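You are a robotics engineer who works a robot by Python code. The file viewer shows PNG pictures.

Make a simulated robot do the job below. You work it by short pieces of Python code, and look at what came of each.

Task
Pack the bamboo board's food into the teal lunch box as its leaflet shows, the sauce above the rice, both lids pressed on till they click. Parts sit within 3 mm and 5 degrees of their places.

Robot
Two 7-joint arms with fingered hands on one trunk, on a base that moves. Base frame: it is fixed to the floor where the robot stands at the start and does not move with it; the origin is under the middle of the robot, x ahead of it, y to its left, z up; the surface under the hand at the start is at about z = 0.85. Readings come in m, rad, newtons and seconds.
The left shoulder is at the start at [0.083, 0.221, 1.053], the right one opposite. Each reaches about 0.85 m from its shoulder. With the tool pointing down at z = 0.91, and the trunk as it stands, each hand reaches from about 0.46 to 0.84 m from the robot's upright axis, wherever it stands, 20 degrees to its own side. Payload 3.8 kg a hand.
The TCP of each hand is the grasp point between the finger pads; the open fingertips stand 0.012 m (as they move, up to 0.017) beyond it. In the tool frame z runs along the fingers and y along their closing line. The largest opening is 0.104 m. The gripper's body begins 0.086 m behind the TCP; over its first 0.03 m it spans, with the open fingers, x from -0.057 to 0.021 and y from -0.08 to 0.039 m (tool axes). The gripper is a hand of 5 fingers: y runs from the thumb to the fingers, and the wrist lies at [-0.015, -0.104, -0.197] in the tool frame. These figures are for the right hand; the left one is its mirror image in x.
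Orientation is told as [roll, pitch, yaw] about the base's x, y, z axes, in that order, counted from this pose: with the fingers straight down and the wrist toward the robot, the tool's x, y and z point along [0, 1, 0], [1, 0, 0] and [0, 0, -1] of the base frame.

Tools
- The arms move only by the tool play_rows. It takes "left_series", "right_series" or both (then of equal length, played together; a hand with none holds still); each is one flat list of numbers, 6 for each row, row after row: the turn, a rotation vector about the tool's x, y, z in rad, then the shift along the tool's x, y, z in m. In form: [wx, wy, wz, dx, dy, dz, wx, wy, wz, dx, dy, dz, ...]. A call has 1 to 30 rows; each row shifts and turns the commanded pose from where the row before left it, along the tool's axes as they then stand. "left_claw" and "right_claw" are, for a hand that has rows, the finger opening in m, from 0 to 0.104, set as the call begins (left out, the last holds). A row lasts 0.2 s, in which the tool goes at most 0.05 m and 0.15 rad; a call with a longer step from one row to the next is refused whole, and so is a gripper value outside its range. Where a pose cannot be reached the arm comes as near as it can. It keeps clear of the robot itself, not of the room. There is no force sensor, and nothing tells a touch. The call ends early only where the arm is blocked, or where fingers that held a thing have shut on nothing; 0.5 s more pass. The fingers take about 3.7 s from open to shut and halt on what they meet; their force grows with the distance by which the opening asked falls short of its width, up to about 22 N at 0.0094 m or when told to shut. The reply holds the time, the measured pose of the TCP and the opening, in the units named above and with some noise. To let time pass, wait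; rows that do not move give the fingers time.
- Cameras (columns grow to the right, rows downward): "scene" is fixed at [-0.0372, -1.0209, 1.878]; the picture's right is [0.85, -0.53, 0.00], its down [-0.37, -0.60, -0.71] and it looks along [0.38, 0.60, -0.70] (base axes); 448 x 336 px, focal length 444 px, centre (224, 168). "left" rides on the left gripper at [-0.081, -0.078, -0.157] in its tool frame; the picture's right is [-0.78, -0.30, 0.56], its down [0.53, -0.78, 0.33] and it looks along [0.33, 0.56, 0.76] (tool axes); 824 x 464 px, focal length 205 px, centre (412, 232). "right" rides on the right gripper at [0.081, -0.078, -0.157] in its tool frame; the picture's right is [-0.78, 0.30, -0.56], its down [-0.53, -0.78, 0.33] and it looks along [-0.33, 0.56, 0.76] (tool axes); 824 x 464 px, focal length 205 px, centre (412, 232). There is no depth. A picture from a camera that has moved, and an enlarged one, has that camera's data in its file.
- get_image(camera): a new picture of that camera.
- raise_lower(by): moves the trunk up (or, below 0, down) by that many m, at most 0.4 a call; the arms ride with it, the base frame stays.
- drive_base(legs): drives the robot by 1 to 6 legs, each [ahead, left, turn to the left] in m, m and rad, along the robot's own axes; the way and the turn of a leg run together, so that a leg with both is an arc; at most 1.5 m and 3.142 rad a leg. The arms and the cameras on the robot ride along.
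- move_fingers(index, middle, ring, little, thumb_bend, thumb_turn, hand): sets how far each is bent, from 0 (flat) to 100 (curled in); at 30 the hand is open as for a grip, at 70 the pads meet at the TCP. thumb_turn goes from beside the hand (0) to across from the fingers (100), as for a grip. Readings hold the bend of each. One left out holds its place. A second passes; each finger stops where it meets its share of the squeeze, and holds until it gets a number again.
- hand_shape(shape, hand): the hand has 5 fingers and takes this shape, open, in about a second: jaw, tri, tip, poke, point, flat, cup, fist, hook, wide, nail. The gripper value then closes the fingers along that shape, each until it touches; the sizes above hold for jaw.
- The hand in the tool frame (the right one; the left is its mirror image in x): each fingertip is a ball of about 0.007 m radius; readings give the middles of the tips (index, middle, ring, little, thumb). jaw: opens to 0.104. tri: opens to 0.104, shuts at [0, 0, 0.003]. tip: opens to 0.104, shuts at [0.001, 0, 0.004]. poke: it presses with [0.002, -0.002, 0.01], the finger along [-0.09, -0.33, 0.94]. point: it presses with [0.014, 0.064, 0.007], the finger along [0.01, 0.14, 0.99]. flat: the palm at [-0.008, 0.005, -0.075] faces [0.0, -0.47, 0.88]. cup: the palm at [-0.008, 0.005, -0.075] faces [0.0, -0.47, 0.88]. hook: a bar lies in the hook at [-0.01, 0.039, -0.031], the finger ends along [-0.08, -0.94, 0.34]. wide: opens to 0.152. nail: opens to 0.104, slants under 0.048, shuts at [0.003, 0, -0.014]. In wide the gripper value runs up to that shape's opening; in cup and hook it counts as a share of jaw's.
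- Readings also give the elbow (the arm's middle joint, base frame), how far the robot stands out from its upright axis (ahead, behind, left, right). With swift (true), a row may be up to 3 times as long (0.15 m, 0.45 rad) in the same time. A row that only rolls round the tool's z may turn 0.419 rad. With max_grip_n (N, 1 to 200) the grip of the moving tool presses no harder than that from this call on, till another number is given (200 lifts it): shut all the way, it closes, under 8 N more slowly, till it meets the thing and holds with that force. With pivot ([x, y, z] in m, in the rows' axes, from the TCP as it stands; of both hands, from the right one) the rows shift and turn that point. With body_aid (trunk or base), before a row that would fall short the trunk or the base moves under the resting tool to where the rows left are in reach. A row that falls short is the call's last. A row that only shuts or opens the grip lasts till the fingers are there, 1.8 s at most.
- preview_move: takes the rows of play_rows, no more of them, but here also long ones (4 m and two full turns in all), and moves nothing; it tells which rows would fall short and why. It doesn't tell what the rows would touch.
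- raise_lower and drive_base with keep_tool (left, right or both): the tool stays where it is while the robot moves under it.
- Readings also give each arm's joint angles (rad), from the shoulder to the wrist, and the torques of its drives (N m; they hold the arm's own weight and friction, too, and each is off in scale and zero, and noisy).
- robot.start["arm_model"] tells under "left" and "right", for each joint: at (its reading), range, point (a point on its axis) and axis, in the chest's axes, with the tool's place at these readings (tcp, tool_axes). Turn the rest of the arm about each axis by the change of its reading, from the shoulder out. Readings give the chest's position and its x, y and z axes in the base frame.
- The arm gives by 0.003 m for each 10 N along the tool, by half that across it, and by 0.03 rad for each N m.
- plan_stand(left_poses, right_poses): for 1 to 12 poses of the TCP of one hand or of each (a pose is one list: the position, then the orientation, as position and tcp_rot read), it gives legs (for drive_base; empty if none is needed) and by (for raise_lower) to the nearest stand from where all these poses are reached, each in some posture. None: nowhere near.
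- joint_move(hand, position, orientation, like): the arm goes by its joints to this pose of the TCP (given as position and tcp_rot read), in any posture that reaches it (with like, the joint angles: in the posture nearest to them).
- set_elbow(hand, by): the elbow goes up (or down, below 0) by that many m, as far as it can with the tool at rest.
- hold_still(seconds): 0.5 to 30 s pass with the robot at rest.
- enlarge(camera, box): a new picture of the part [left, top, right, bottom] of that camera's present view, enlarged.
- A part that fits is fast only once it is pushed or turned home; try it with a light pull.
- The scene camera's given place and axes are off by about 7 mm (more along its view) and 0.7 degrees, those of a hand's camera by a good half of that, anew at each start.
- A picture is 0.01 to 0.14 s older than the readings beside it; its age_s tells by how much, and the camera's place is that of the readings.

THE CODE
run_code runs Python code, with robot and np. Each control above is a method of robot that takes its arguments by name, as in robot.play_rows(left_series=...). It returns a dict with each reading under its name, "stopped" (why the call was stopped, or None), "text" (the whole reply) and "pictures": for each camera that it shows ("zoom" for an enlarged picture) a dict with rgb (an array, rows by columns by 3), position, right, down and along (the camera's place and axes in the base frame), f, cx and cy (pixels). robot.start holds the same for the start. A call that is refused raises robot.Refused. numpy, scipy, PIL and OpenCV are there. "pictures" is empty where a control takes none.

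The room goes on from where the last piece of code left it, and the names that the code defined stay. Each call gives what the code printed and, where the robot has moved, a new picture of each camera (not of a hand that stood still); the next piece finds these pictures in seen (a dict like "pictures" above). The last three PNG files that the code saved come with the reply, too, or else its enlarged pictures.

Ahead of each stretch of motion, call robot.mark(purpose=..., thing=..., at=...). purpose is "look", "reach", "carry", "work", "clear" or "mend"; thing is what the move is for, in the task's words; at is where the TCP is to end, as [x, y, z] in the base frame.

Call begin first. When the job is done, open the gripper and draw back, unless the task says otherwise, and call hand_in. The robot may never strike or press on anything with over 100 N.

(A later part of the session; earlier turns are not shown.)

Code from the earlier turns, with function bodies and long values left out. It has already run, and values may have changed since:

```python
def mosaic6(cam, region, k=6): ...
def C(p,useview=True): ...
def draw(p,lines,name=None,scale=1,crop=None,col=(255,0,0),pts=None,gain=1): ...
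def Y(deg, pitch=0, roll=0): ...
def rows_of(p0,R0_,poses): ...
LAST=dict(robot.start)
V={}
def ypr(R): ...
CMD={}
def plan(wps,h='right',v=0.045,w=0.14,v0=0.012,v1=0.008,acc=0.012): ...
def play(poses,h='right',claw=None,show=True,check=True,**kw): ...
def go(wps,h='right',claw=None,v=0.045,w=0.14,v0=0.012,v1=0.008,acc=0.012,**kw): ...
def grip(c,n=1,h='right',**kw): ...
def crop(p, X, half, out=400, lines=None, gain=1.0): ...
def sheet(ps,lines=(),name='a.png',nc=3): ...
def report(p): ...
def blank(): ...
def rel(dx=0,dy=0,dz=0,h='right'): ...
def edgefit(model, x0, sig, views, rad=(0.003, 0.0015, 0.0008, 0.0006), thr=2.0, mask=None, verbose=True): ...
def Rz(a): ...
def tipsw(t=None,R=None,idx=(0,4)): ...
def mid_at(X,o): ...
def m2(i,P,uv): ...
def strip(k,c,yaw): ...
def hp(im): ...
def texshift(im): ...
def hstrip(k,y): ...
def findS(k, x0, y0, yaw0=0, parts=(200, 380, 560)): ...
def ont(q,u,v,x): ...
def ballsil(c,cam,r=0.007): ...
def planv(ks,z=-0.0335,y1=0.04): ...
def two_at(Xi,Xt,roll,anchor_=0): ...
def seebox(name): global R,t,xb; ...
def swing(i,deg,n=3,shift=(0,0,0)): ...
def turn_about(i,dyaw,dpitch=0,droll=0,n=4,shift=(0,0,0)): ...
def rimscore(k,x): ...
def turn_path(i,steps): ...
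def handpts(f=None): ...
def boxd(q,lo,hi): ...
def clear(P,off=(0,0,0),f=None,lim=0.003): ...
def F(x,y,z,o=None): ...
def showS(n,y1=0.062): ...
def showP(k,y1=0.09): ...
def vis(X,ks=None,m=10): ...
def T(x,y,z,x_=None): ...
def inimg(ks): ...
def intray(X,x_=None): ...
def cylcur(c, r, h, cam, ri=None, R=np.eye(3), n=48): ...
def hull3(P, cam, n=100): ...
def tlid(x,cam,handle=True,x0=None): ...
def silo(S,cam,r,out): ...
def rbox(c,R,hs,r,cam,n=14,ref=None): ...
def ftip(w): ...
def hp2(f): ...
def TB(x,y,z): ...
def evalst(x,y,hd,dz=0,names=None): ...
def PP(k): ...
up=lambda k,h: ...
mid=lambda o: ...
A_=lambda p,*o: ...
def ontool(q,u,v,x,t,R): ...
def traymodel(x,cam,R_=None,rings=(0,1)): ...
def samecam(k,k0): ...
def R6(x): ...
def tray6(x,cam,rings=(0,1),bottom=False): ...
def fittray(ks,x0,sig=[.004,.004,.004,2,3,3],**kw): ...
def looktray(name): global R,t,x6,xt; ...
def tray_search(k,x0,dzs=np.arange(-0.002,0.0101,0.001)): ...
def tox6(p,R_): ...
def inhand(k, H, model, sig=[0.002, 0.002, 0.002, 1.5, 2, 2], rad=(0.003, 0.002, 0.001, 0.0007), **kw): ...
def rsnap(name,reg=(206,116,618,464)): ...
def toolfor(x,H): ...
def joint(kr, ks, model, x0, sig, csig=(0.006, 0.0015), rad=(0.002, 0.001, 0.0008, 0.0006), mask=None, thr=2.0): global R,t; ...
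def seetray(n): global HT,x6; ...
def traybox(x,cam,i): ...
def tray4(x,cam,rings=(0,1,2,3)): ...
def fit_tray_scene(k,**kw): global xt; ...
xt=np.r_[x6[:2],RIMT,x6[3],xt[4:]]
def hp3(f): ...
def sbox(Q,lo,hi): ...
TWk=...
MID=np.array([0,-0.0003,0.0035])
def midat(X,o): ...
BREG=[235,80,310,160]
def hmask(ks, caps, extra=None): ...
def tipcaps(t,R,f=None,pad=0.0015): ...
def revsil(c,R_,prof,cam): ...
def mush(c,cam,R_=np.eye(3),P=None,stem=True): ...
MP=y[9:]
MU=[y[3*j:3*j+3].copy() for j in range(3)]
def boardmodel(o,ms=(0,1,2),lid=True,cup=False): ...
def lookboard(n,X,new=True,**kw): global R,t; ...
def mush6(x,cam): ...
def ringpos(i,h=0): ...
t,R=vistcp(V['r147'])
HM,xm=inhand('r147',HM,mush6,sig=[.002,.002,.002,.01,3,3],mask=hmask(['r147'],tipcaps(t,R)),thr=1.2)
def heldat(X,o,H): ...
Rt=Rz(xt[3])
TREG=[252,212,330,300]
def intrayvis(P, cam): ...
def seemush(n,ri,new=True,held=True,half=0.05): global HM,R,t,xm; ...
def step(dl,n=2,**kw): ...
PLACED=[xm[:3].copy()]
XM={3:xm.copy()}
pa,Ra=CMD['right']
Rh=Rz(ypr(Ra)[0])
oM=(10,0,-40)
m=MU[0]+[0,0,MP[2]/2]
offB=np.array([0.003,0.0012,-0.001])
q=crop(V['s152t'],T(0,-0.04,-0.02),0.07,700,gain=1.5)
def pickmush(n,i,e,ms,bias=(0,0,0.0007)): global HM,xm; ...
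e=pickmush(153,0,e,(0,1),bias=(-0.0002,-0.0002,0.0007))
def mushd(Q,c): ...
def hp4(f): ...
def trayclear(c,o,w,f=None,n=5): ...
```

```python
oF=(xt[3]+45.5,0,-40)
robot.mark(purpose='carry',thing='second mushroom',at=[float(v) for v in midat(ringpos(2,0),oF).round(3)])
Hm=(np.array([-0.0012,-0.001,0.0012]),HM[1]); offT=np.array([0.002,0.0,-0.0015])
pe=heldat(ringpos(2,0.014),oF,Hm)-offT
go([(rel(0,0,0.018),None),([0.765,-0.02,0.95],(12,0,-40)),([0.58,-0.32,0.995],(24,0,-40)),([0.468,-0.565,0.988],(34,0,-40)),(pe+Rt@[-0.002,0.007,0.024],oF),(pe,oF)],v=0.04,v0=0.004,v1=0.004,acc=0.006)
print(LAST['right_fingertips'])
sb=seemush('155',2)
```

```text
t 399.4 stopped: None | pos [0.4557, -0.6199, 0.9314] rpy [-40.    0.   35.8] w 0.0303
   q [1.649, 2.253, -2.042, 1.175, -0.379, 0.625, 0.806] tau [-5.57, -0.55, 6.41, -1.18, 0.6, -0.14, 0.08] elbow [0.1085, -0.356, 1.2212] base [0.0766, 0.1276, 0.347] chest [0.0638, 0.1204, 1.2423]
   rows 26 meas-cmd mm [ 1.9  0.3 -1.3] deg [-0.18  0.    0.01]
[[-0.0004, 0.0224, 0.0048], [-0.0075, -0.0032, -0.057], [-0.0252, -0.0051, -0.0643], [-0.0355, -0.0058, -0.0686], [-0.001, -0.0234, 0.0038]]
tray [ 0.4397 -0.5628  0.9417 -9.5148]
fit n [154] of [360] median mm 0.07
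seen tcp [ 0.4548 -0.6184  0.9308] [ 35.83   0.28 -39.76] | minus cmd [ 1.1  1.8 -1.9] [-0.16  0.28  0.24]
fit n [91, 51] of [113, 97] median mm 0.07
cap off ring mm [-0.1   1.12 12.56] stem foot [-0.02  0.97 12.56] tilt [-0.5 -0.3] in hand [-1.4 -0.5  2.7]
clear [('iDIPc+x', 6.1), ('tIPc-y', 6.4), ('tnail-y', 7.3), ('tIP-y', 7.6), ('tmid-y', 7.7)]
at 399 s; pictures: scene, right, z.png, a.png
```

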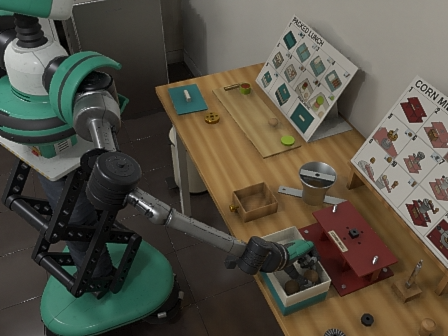

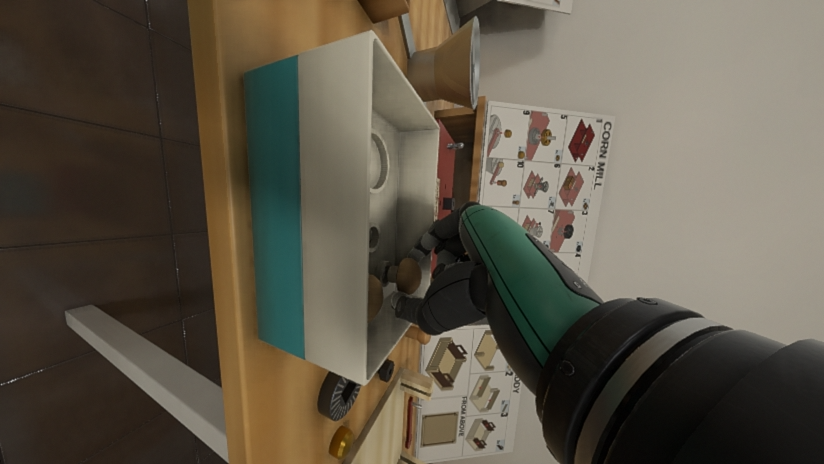

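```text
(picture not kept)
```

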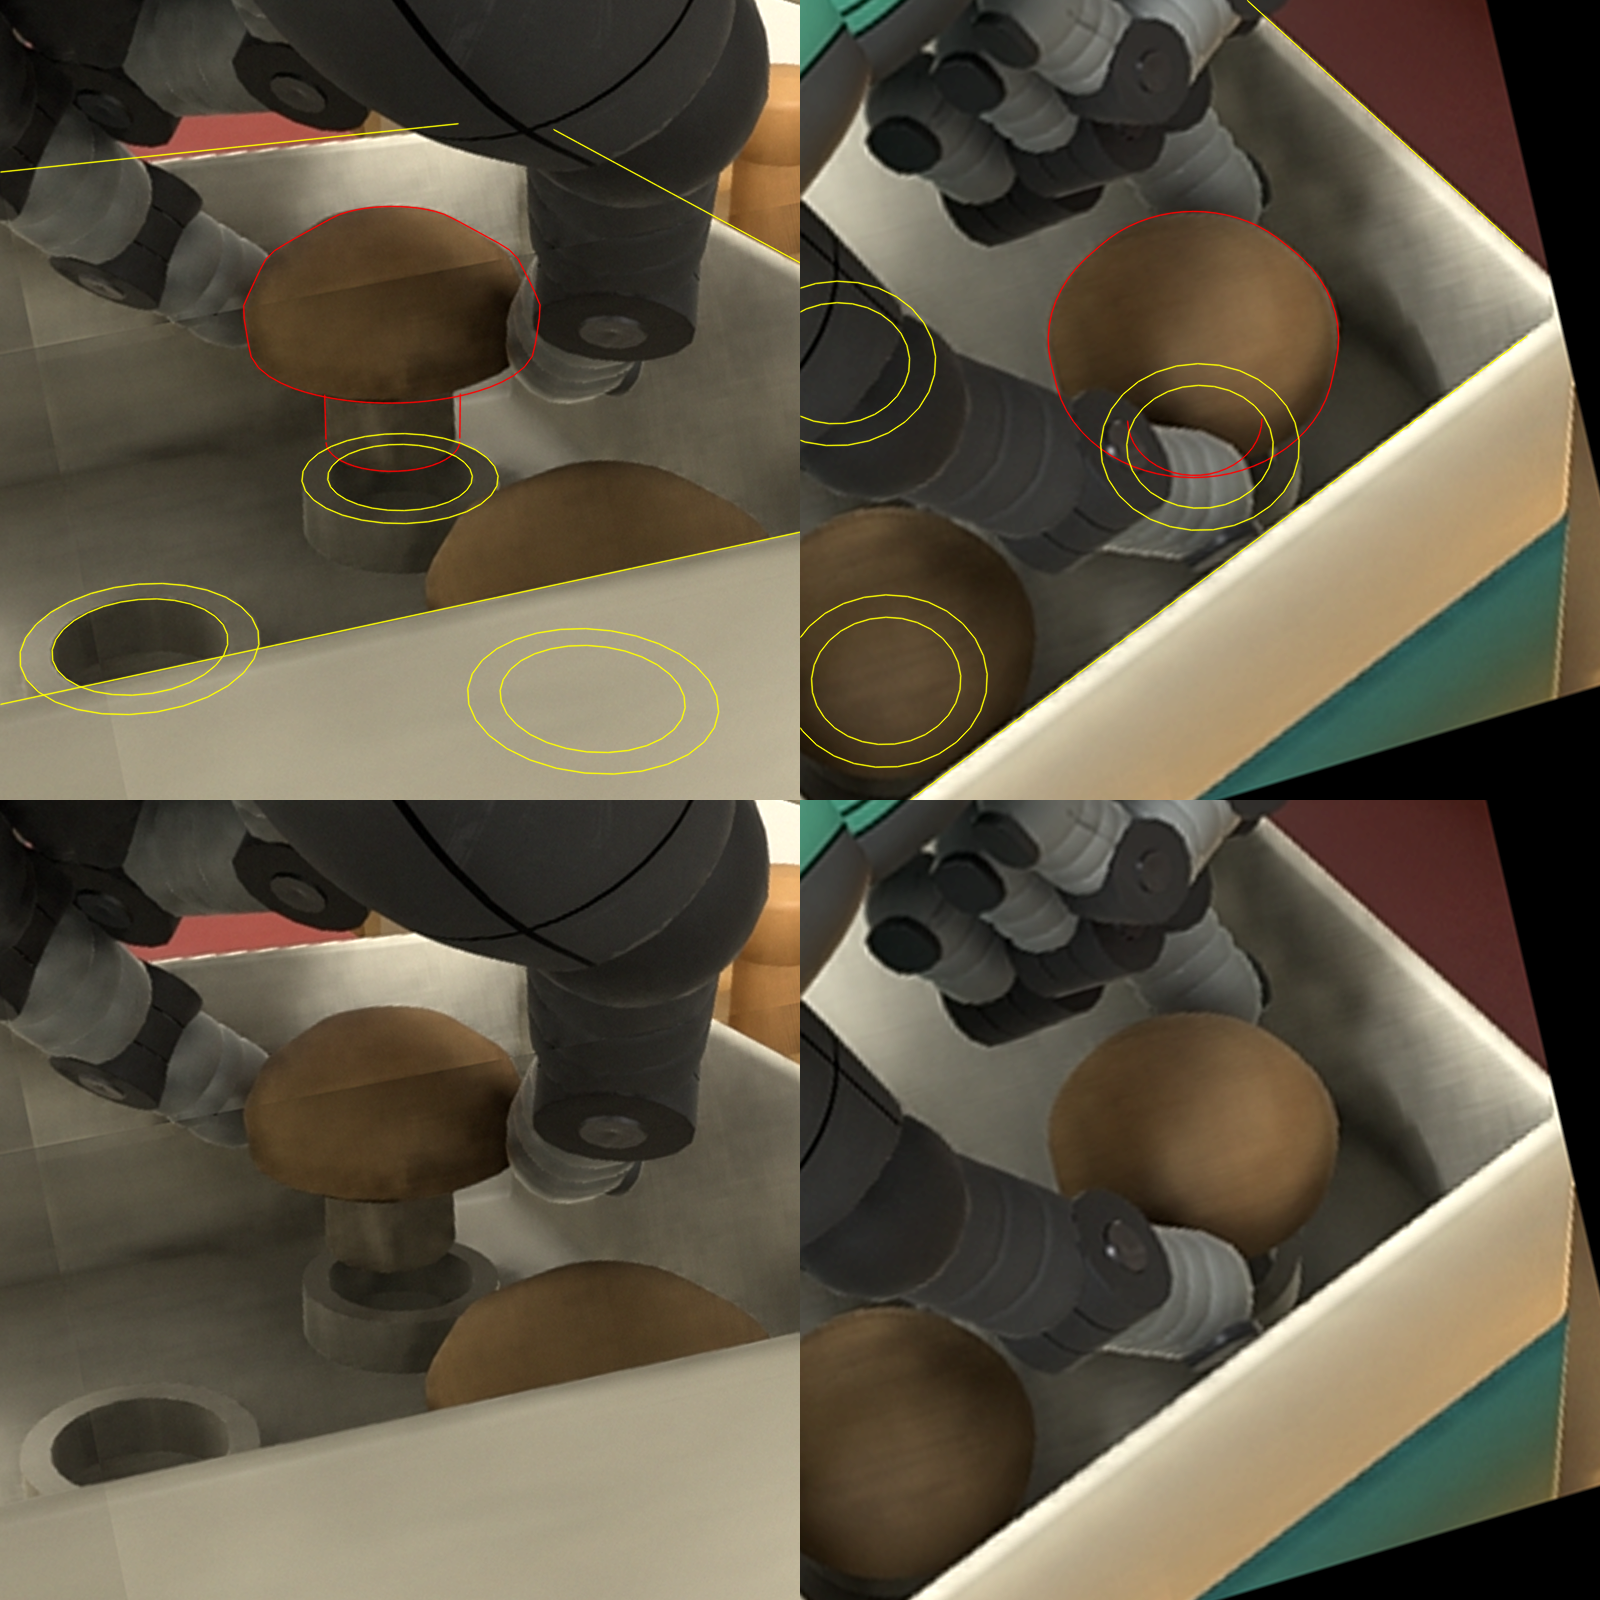

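```python
step(Rt@[-sb[0],-sb[1]-0.0001,0.0088-sb[2]])
sb=seemush('156',2)
if np.hypot(*sb[:2])<0.0008:
    pa,Ra=CMD['right']; play([(pa+Rt@[-sb[0]*.7,-sb[1]*.7,-(sb[2]-0.0017)*s],Ra) for s in (0.2,0.55,1)])
    sb=seemush('157',2)
```

```text
t 400.2 stopped: None | pos [0.4543, -0.6212, 0.9286] rpy [-40.    0.   35.8] w 0.0303
   q [1.662, 2.248, -2.053, 1.161, -0.375, 0.63, 0.798] tau [-4.52, -1.32, 5.89, -1.59, 0.68, 0.0, -0.03] elbow [0.1077, -0.3557, 1.2203] base [0.0766, 0.1276, 0.347] chest [0.0638, 0.1206, 1.2423]
   rows 2 meas-cmd mm [ 0.7  0.  -0.3] deg [-0.18  0.    0.01]
tray [ 0.4397 -0.5628  0.9417 -9.5232]
fit n [134] of [360] median mm 0.08
seen tcp [ 0.4543 -0.6198  0.9279] [ 35.87   0.22 -39.72] | minus cmd [ 0.7  1.5 -1. ] [-0.12  0.22  0.28]
fit n [82, 51] of [113, 97] median mm 0.09
cap off ring mm [-0.55 -0.28  9.56] stem foot [-0.55 -0.35  9.56] tilt [-0.2 -0. ] in hand [-1.2 -0.6  2.8]
clear [('tIPc-y', 5.2), ('iDIPc+x', 6.4), ('tnail-y', 7.2), ('tIP-y', 7.3), ('tIPc/M0', 7.5)]
t 401.1 stopped: None | pos [0.454, -0.6219, 0.9207] rpy [-40.    0.   35.8] w 0.0303
   q [1.689, 2.241, -2.079, 1.143, -0.37, 0.628, 0.782] tau [-4.41, -1.69, 5.81, -1.59, 0.66, -0.04, 0.0] elbow [0.1064, -0.3554, 1.2159] base [0.0766, 0.1276, 0.347] chest [0.0639, 0.1204, 1.2422]
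   rows 3 meas-cmd mm [-0.1 -0.8 -0.3] deg [-0.24  0.    0.01]
tray [ 0.4397 -0.5628  0.9417 -9.4957]
fit n [82] of [360] median mm 0.07
seen tcp [ 0.4547 -0.6202  0.9203] [ 35.88   0.18 -39.8 ] | minus cmd [ 0.6  0.9 -0.8] [-0.11  0.18  0.2 ]
fit n [52, 46] of [113, 97] median mm 0.07
cap off ring mm [ 0.02 -0.69  1.96] stem foot [-0.22 -0.8   1.96] tilt [-0.4  0.8] in hand [-1.4 -0.6  2.8]
clear [('tIPc/M0', 3.2), ('tIP/M0', 3.5), ('tIPc-y', 4.9), ('tpr0/M0', 5.1), ('iDIPc+x', 6.0)]
at 401 s; pictures: scene, right, z.png, a.png
```

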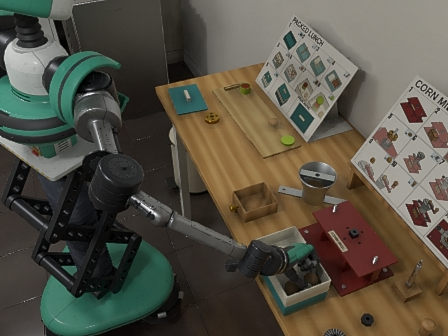

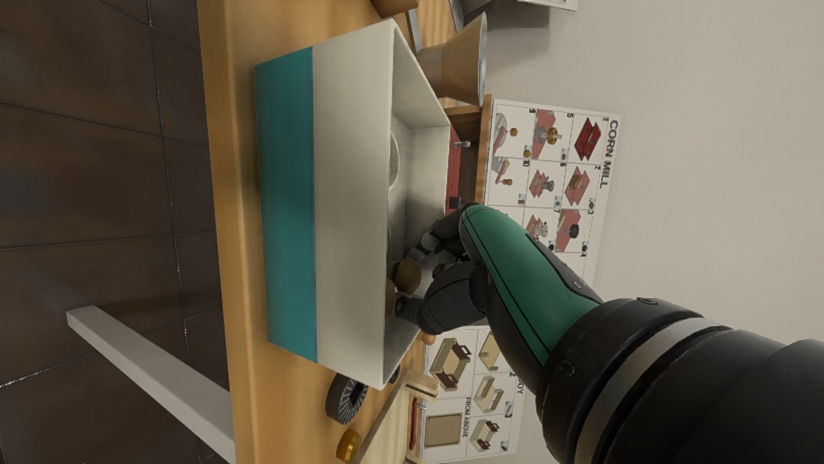

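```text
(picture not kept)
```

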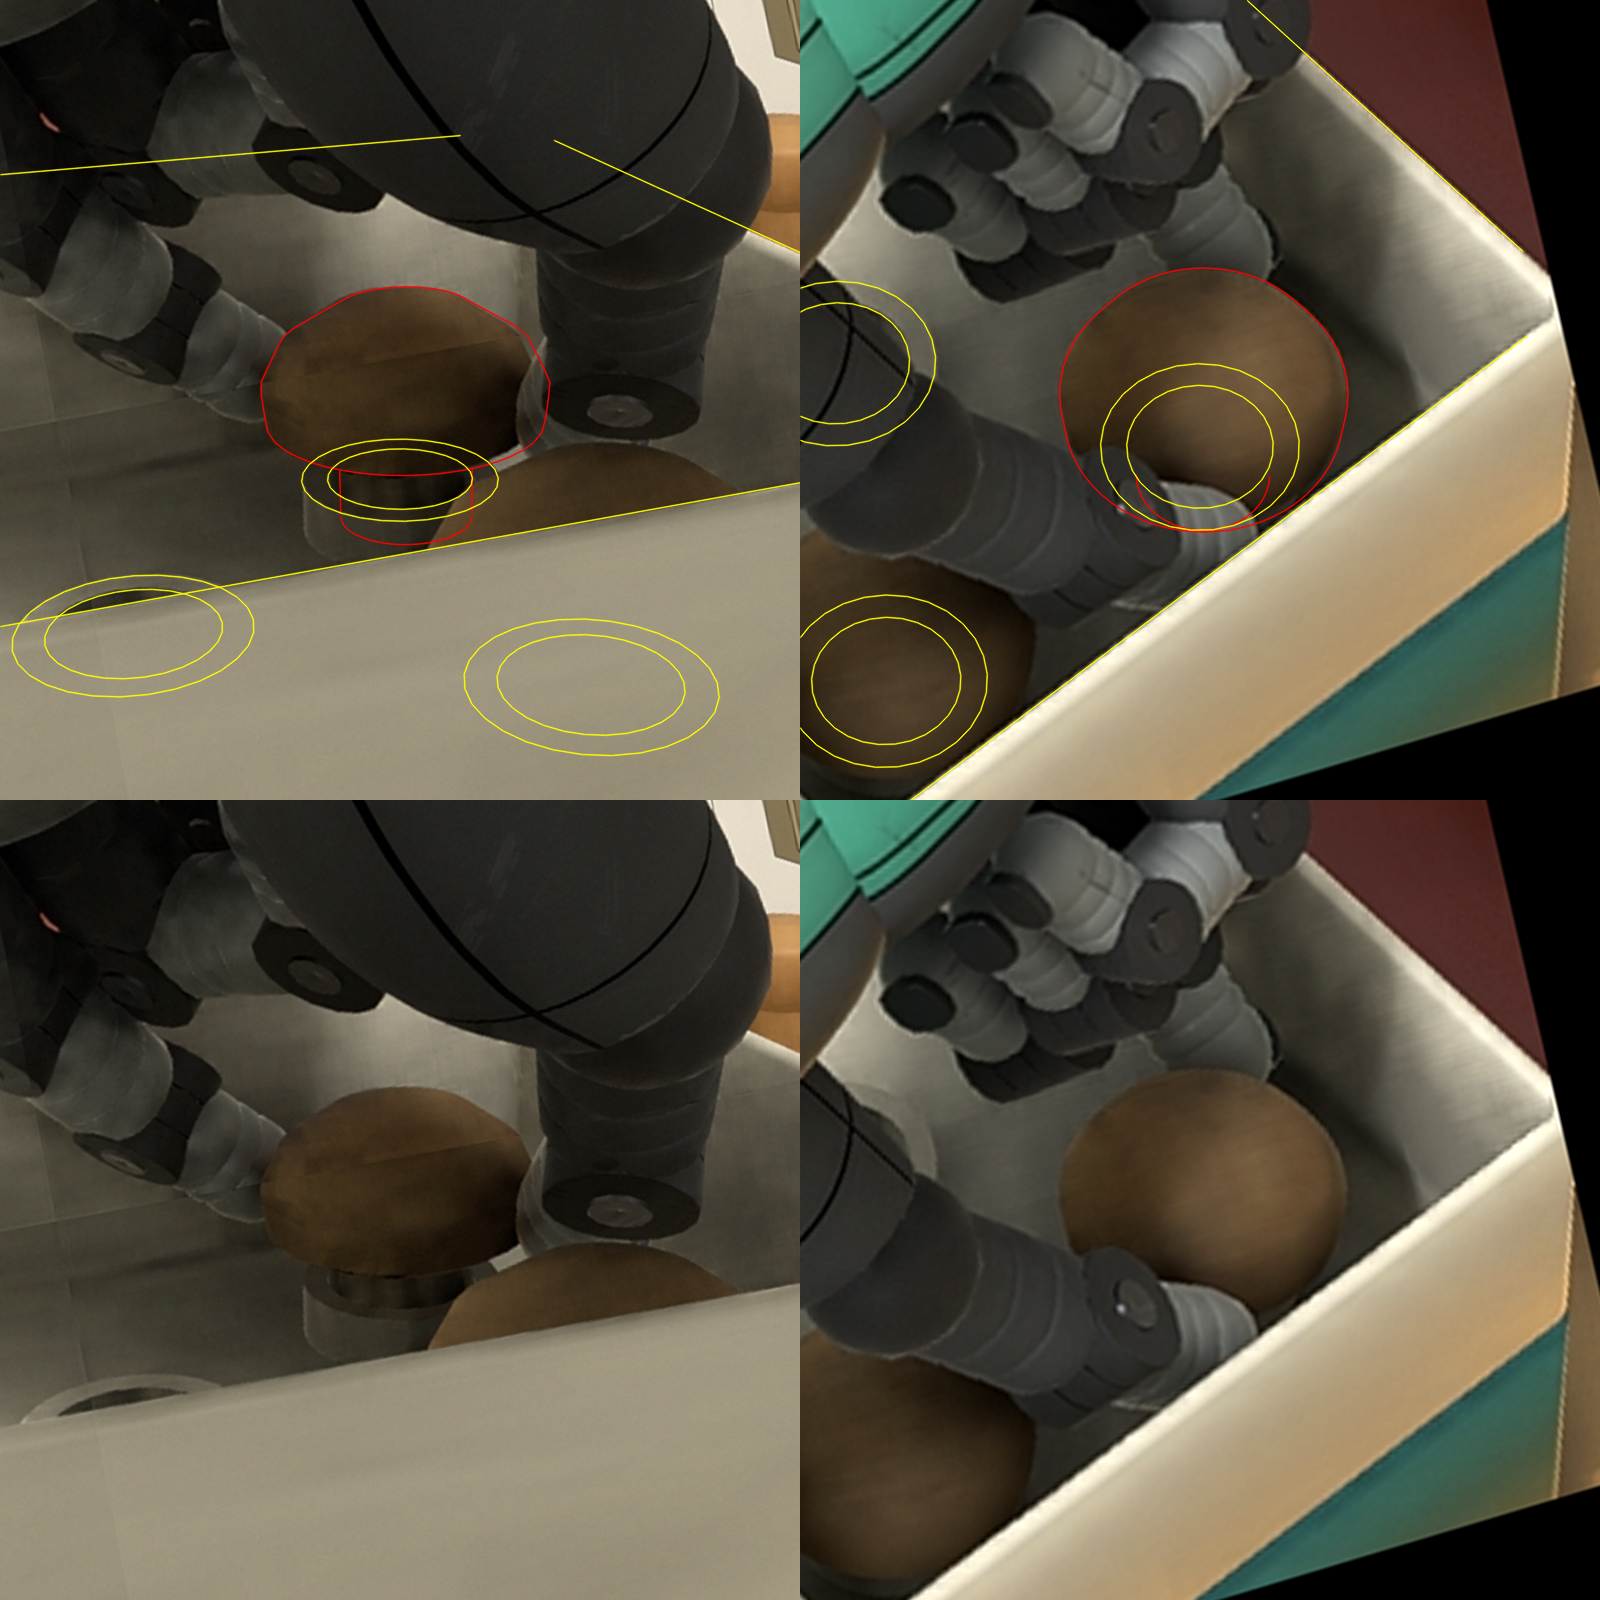

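```python
pa,Ra=CMD['right']; Rh=Rz(ypr(Ra)[0])
robot.mark(purpose='clear',thing='second mushroom',at=[float(v) for v in (pa+Rh@[0,0.02,0.055]).round(3)])
grip(0.041,1)
sb=seemush('158',2,held=False); print([((a-xm[:3])@Rh*1000).round(1) for a in tipsw(t,R)])
```

```text
t 402.6 stopped: None | pos [0.4539, -0.6217, 0.9207] rpy [-40.    0.   35.8] w 0.0393
   q [1.688, 2.241, -2.079, 1.143, -0.372, 0.628, 0.782] tau [-4.91, -1.28, 6.03, -1.36, 0.6, -0.04, 0.0] elbow [0.1064, -0.3554, 1.2159] base [0.0766, 0.1276, 0.347] chest [0.0638, 0.1205, 1.2423]
   rows 1 meas-cmd mm [-0.2 -0.6 -0.3] deg [-0.24  0.    0.01]
   bend [54.0, 93.0, 97.0, 98.0, 55.0, 100.0] tips [[0.0003, 0.0274, 0.0036], [-0.0078, -0.0029, -0.0469], [-0.025, -0.0055, -0.0576], [-0.0376, -0.0073, -0.0639], [-0.0001, -0.0285, 0.003]]
tray [ 0.4397 -0.5628  0.9417 -9.4976]
fit n [85] of [360] median mm 0.06
seen tcp [ 0.4546 -0.62    0.9202] [ 35.87   0.21 -39.74] | minus cmd [ 0.5  1.1 -0.9] [-0.12  0.21  0.26]
fit n [57, 50] of [113, 97] median mm 0.06
cap off ring mm [ 0.33 -0.36  0.92] stem foot [ 0.4  -0.27  0.92] tilt [ 0.3 -0.2] in hand [-1.4 -0.6  2.8]
clear [('tIPc-y', 2.3), ('tnail-y', 2.9), ('tIP/M0', 3.3), ('thumb-y', 3.7), ('tmid-y', 4.0)]
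[array([27.6,  0.9, -0.8]), array([-28.3,   1.1,   0.1])]
at 403 s; pictures: scene, right, z.png, a.png
```

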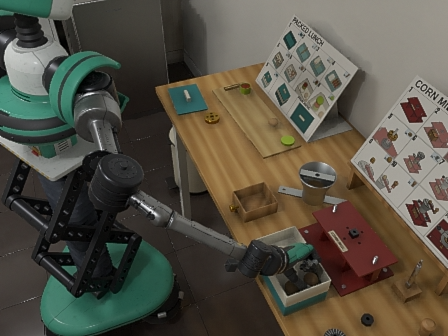

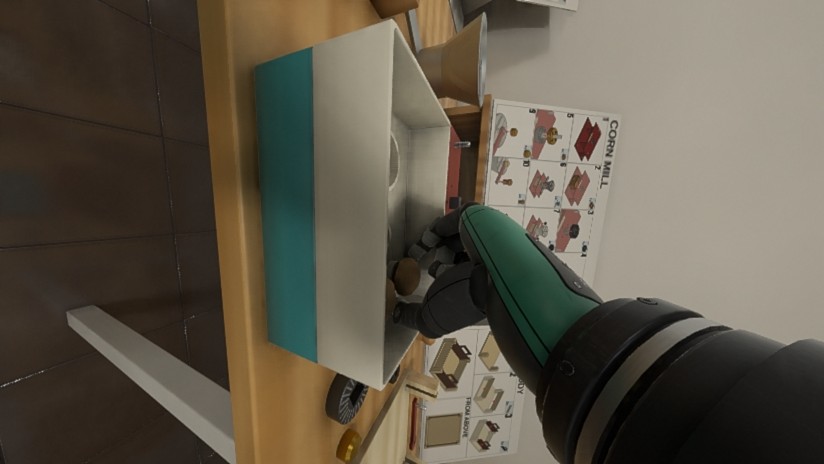

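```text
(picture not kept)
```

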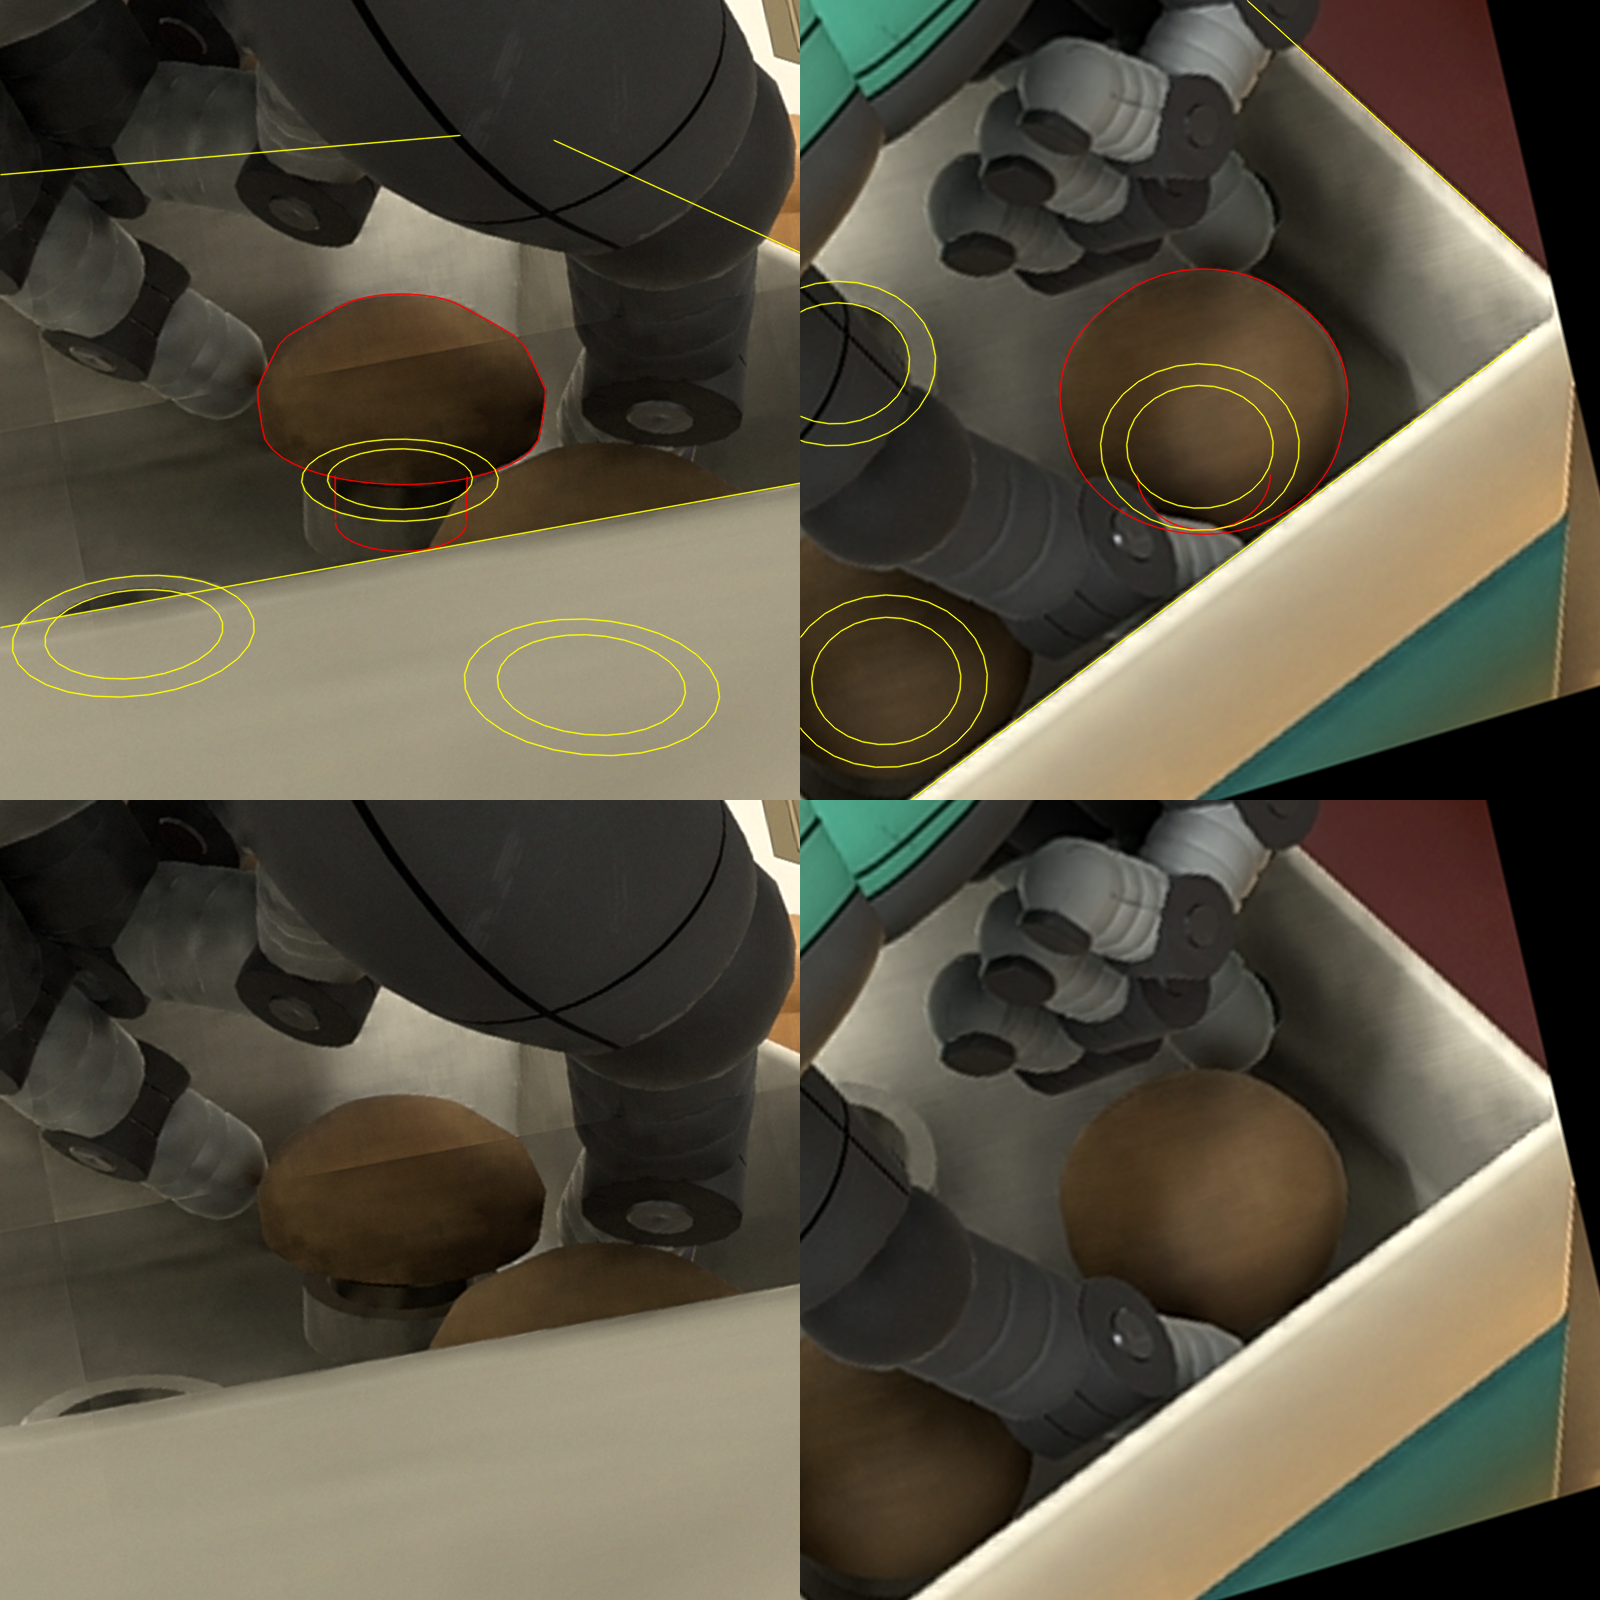

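```python
PLACED.append(xm[:3].copy()); XM[2]=xm.copy()
print(trayclear((0,-0.016,-0.026),(0,0,-25),0.044))
pa,Ra=CMD['right']; Rh=Rz(ypr(Ra)[0])
oM=(0,0,-25); m=MU[1]+[0,0,MP[2]/2]; offB=np.array([0.0022,0.0008,-0.001])
W1=[(pa+Rh@[0,0.006,0.018],None),(pa+Rh@[0.004,0.022,0.055],None)]
W2=[([0.485,-0.52,0.997],(28,0,-37)),([0.62,-0.28,0.995],(12,0,-29)),(midat(m,oM)+[-0.025,-0.03,0.06],(1,0,-25)),(midat(m,oM)+[0,0,0.017]-offB,oM)]
print(robot.preview_move(right_series=rows_of(*CMD['right'],plan(W1+W2)))['text'][:200])
go(W1,v=0.025,v0=0.005,v1=0.02,acc=0.006)
robot.mark(purpose='reach',thing='third mushroom',at=[float(v) for v in midat(m,oM).round(3)])
go(W2,claw=0.052,v0=0.02,v1=0.005)
print(LAST['right_fingertips'])
e=lookboard('159',m,ms=(1,))
V['s159t']=mosaic6('scene',TREG); blank()
q=crop(V['s159t'],T(0,-0.04,-0.02),0.07,700,gain=1.5); sheet([draw(q,[mush6(XM[3],q['position'])+mush6(XM[2],q['position']),traymodel(xt,q['position'],None,(0,1))])],name='b.png')
```

```text
[('tprox-x', 8.4), ('tpr0-x', 9.3), ('iPIP+x', 9.7), ('tIP-x', 10.0), ('iPIPc+x', 10.3)]
every row is in reach
right fingertips at the last pose, as now bent (base frame): [[0.806, -0.035, 0.893], [0.775, -0.02, 0.943], [0.772, -0.031, 0.96], [0.771, -0.039, 0.97], [0.751, -0.034, 0.894]]
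t 404.0 stopped: None | pos [0.4437, -0.6017, 0.9753] rpy [-40.    0.1  35.8] w 0.0397
   q [1.466, 2.356, -1.899, 1.367, -0.377, 0.588, 0.887] tau [-5.24, 1.18, 6.19, -1.76, 0.63, -0.08, -0.02] elbow [0.0795, -0.35, 1.2592] base [0.0766, 0.1276, 0.347] chest [0.0639, 0.1205, 1.2422]
   rows 4 meas-cmd mm [-0.7 -0.8 -0.7] deg [-0.24  0.11  0.01]
t 408.7 stopped: None | pos [0.78, -0.0334, 0.8977] rpy [-24.9   0.1   0.1] w 0.0512
   q [0.82, 0.621, -0.696, 1.283, 0.166, -1.379, 0.579] tau [19.64, 3.23, 4.41, 2.75, -0.72, 0.37, 0.07] elbow [0.4083, -0.152, 1.075] base [0.0766, 0.1276, 0.347] chest [0.0641, 0.1214, 1.24]
   rows 18 meas-cmd mm [ 2.3 -0.7  0.8] deg [0.11 0.06 0.08]
[[-0.0001, 0.032, 0.0045], [-0.0078, -0.0029, -0.0469], [-0.0249, -0.0069, -0.0554], [-0.0373, -0.0082, -0.0625], [0.0002, -0.0336, 0.0027]]
fit n [97] of [169] median mm 0.04
seen tcp [ 0.7794 -0.0315  0.8971] [  0.14   0.08 -24.82] | minus cmd [1.7 1.2 0.2] [0.14 0.08 0.18]
tips from target (hand yaw axes) [array([31.8, -0.1, 17.3]), array([-33.8,   0.9,  18.9])] mid world [-1.   0.4 18.1]
at 409 s; pictures: scene, right, a.png, z.png, b.png
```

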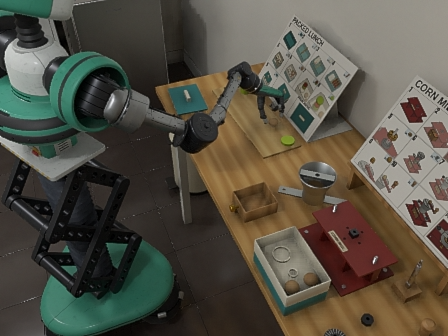

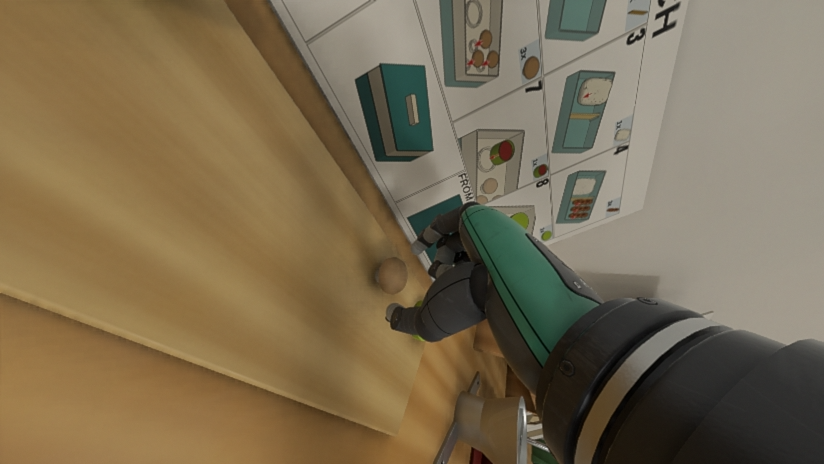

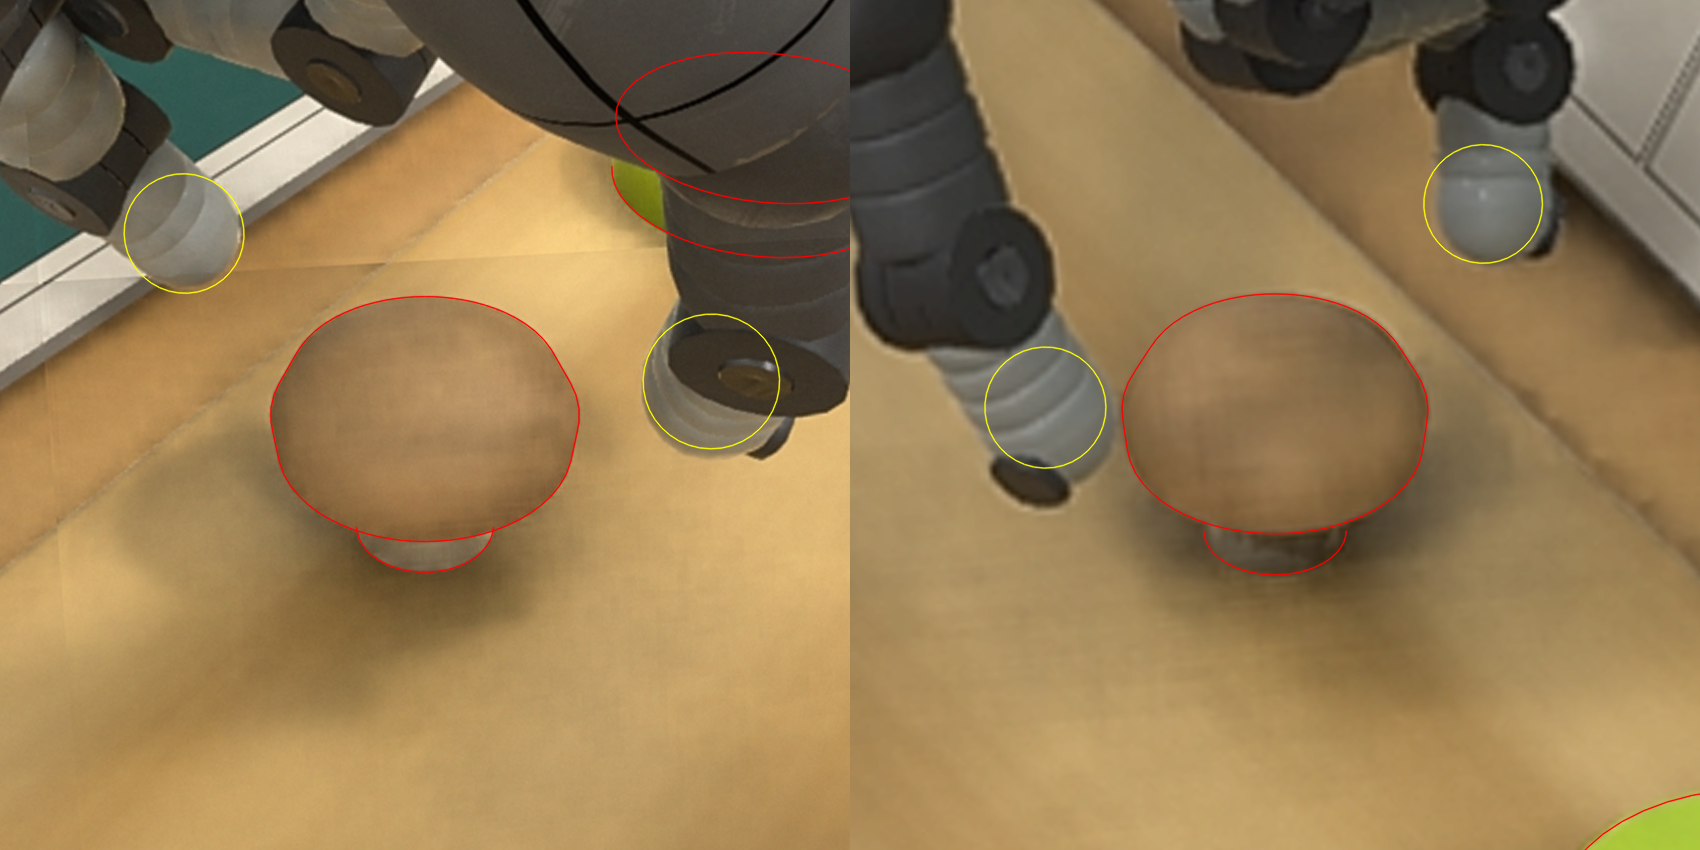

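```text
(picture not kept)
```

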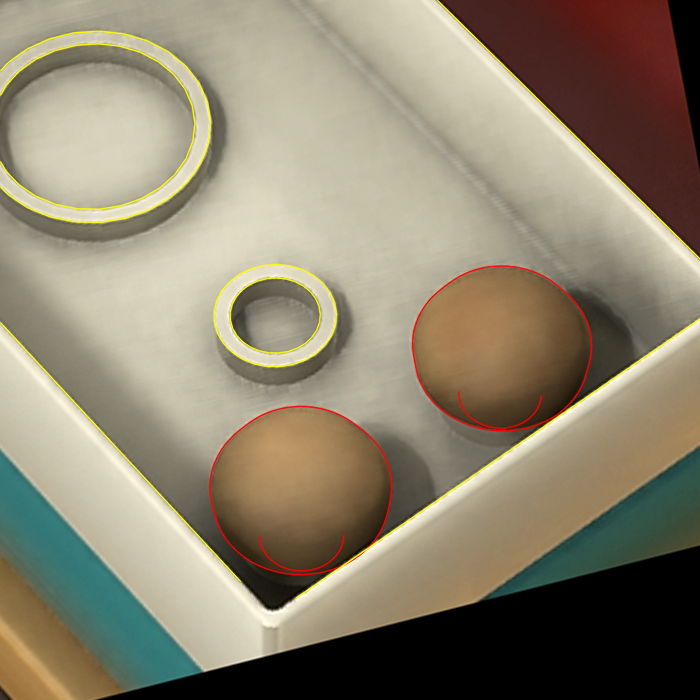

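```python
m=MU[1]+[0,0,MP[2]/2]
go([(CMD['right'][0]-e+[-0.0003,0,0.0002],None)],v=0.008,v0=0.006,v1=0.003)
e=lookboard('160',m,ms=(1,))
if np.abs(e).max()<0.0016:
    grip(0.0,1,max_grip_n=5)
    rsnap('r161'); V['s161']=mosaic6('scene',BREG); blank(); samecam('r161','r160')
    ks=['r161','s161']; cams=[C(V[k])['position'] for k in ks]
    xm=edgefit(lambda x,j:mush6(x,cams[j]),np.r_[MU[1],0,0,0],[.002]*3+[.01,5,5],[V[k] for k in ks],rad=(0.003,0.0015,0.001,0.0006),mask=hmask(ks,tipcaps(t,R)),thr=1.2); print(((xm[:3]-MU[1])*1000).round(1),xm[3:].round(1))
    HM=(R.T@(xm[:3]-t),R.T@R6(xm)); print('in hand',(HM[0]*1000).round(1),[((a-xm[:3])*1000).round(1) for a in tipsw(t,R)])
    sheet([draw(q,[mush6(xm,q['position']),[ballsil(a,q['position']) for a in tipsw(t,R)]]) for q in [crop(V[k],m,0.05,850,gain=1.5) for k in ks]],nc=2)
```

```text
t 409.7 stopped: None | pos [0.7793, -0.0335, 0.8764] rpy [-24.9   0.1   0.1] w 0.0512
   q [0.803, 0.609, -0.705, 1.246, 0.147, -1.335, 0.599] tau [20.28, 2.7, 4.39, 2.44, -0.74, 0.32, 0.06] elbow [0.4051, -0.1491, 1.0696] base [0.0766, 0.1276, 0.347] chest [0.0642, 0.1214, 1.24]
   rows 3 meas-cmd mm [ 1.  -0.4 -2.7] deg [0.11 0.06 0.08]
fit n [97] of [169] median mm 0.06
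seen tcp [ 0.7796 -0.0324  0.8773] [  0.17   0.01 -24.91] | minus cmd [ 1.3  0.7 -1.7] [0.17 0.01 0.09]
tips from target (hand yaw axes) [array([32.1, -1. , -2.5]), array([-33.5,   0. ,  -1. ])] mid world [-0.7 -0.5 -1.7]
at 410 s; pictures: scene, right, z.png, a.png
```

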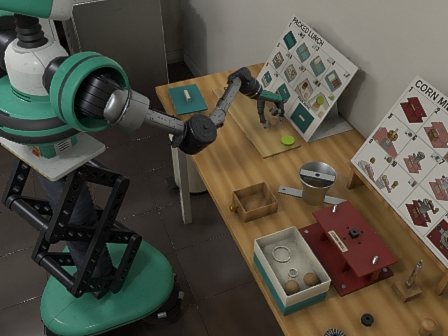

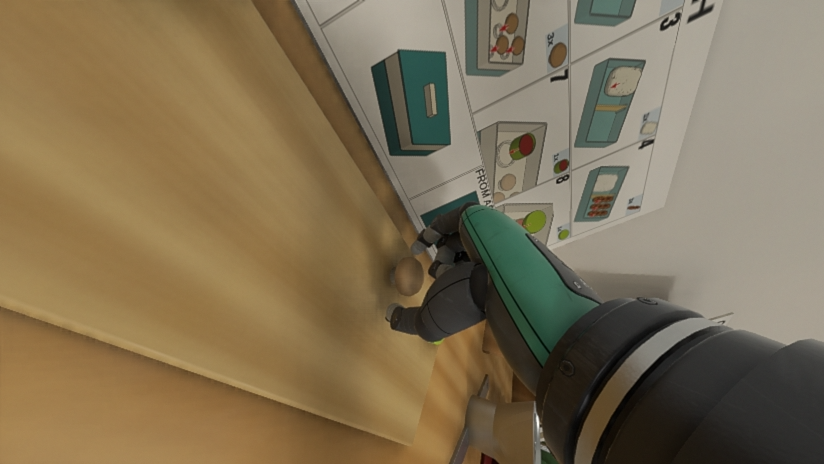

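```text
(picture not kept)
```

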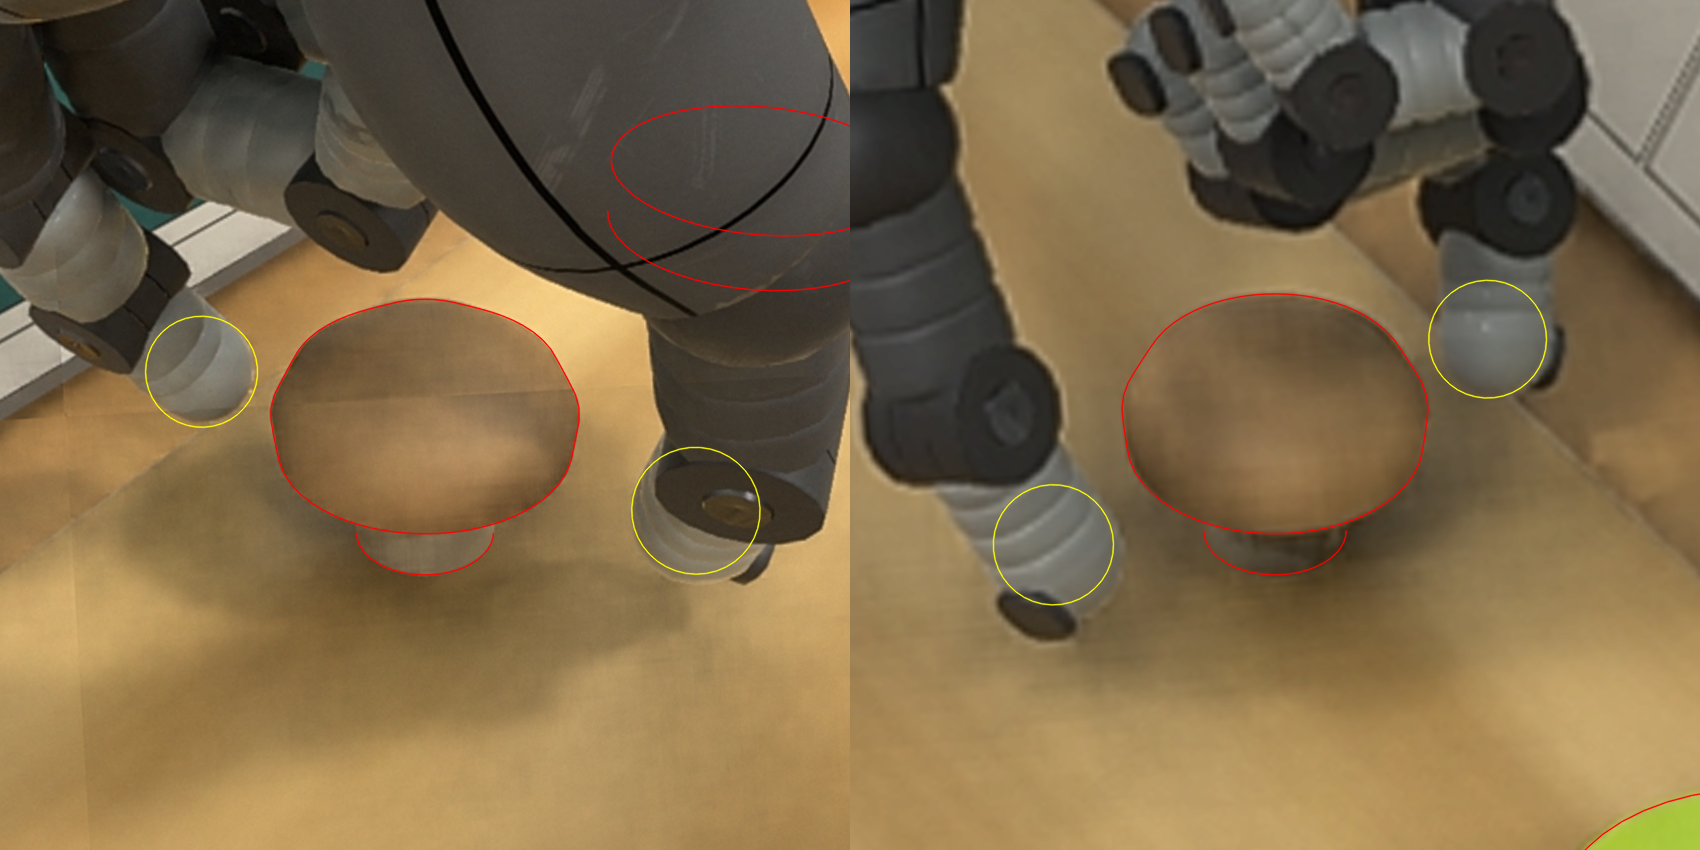

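```python
pa,Ra=CMD['right']; pb=pa+[0.0005,0.0005,0.0018]
play([(pb,Ra)]*6,claw=0.0,max_grip_n=5); print(LAST['right_fingertips'])
rsnap('r161'); V['s161']=mosaic6('scene',BREG); blank(); t,R=report(V['r161'])
ks=['r161','s161']
xm=joint('r161',['s161'],lambda x,cam,i:mush6(x,cam),np.r_[MU[1],0,0,0],[.001,.001,.0003,.01,3,3],mask=hmask(ks,tipcaps(t,R)),thr=1.2); print(((xm[:3]-MU[1])*1000).round(1),xm[3:].round(1))
HM=(R.T@(xm[:3]-t),R.T@R6(xm)); print('in hand',(HM[0]*1000).round(1),[((a-xm[:3])*1000).round(1) for a in tipsw(t,R)])
sheet([draw(q,[mush6(xm,q['position']),[ballsil(a,q['position']) for a in tipsw(t,R)]]) for q in [crop(V[k],m,0.05,850,gain=1.5) for k in ks]],nc=2)
```

```text
t 411.4 stopped: None | pos [0.7803, -0.0328, 0.8782] rpy [-24.9   0.1   0.1] w 0.029
   q [0.806, 0.609, -0.705, 1.246, 0.148, -1.339, 0.595] tau [20.36, 3.07, 4.42, 2.52, -0.67, 0.3, 0.01] elbow [0.4042, -0.1504, 1.0702] base [0.0766, 0.1276, 0.347] chest [0.0641, 0.1214, 1.24]
   rows 6 meas-cmd mm [ 1.5 -0.2 -2.7] deg [0.11 0.06 0.08]
[[0.0002, 0.0212, 0.0037], [-0.0078, -0.0031, -0.0533], [-0.0246, -0.0063, -0.0603], [-0.0357, -0.0074, -0.0659], [0.0001, -0.0224, 0.0027]]
seen tcp [ 0.7809 -0.033   0.8793] [  0.13   0.02 -24.98] | minus cmd [ 2.1 -0.4 -1.6] [0.13 0.02 0.02]
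fit n [92, 75] of [113, 97] median mm 0.11
seen tcp [ 0.7789 -0.0308  0.881 ] [  0.13   0.05 -24.97] | minus cmd [0.1 1.8 0.1] [0.13 0.05 0.03]
[-0.2  0.3  0. ] [-0.  -0.6  1.2]
in hand [-1.   0.4  3.4] [array([20.8,  1. , -0.8]), array([-22.8,   1.2,   0.2])]
at 411 s; pictures: scene, right, z.png, a.png
```

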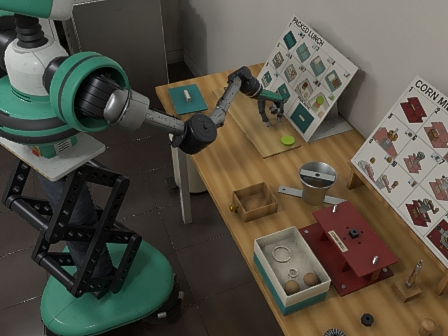

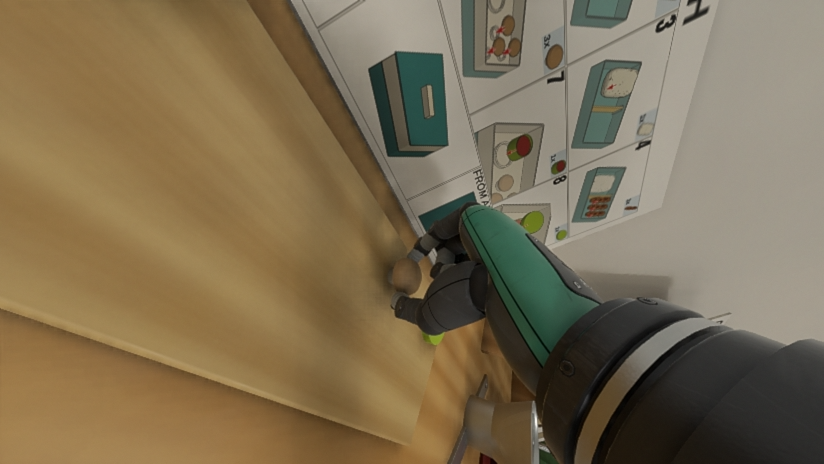

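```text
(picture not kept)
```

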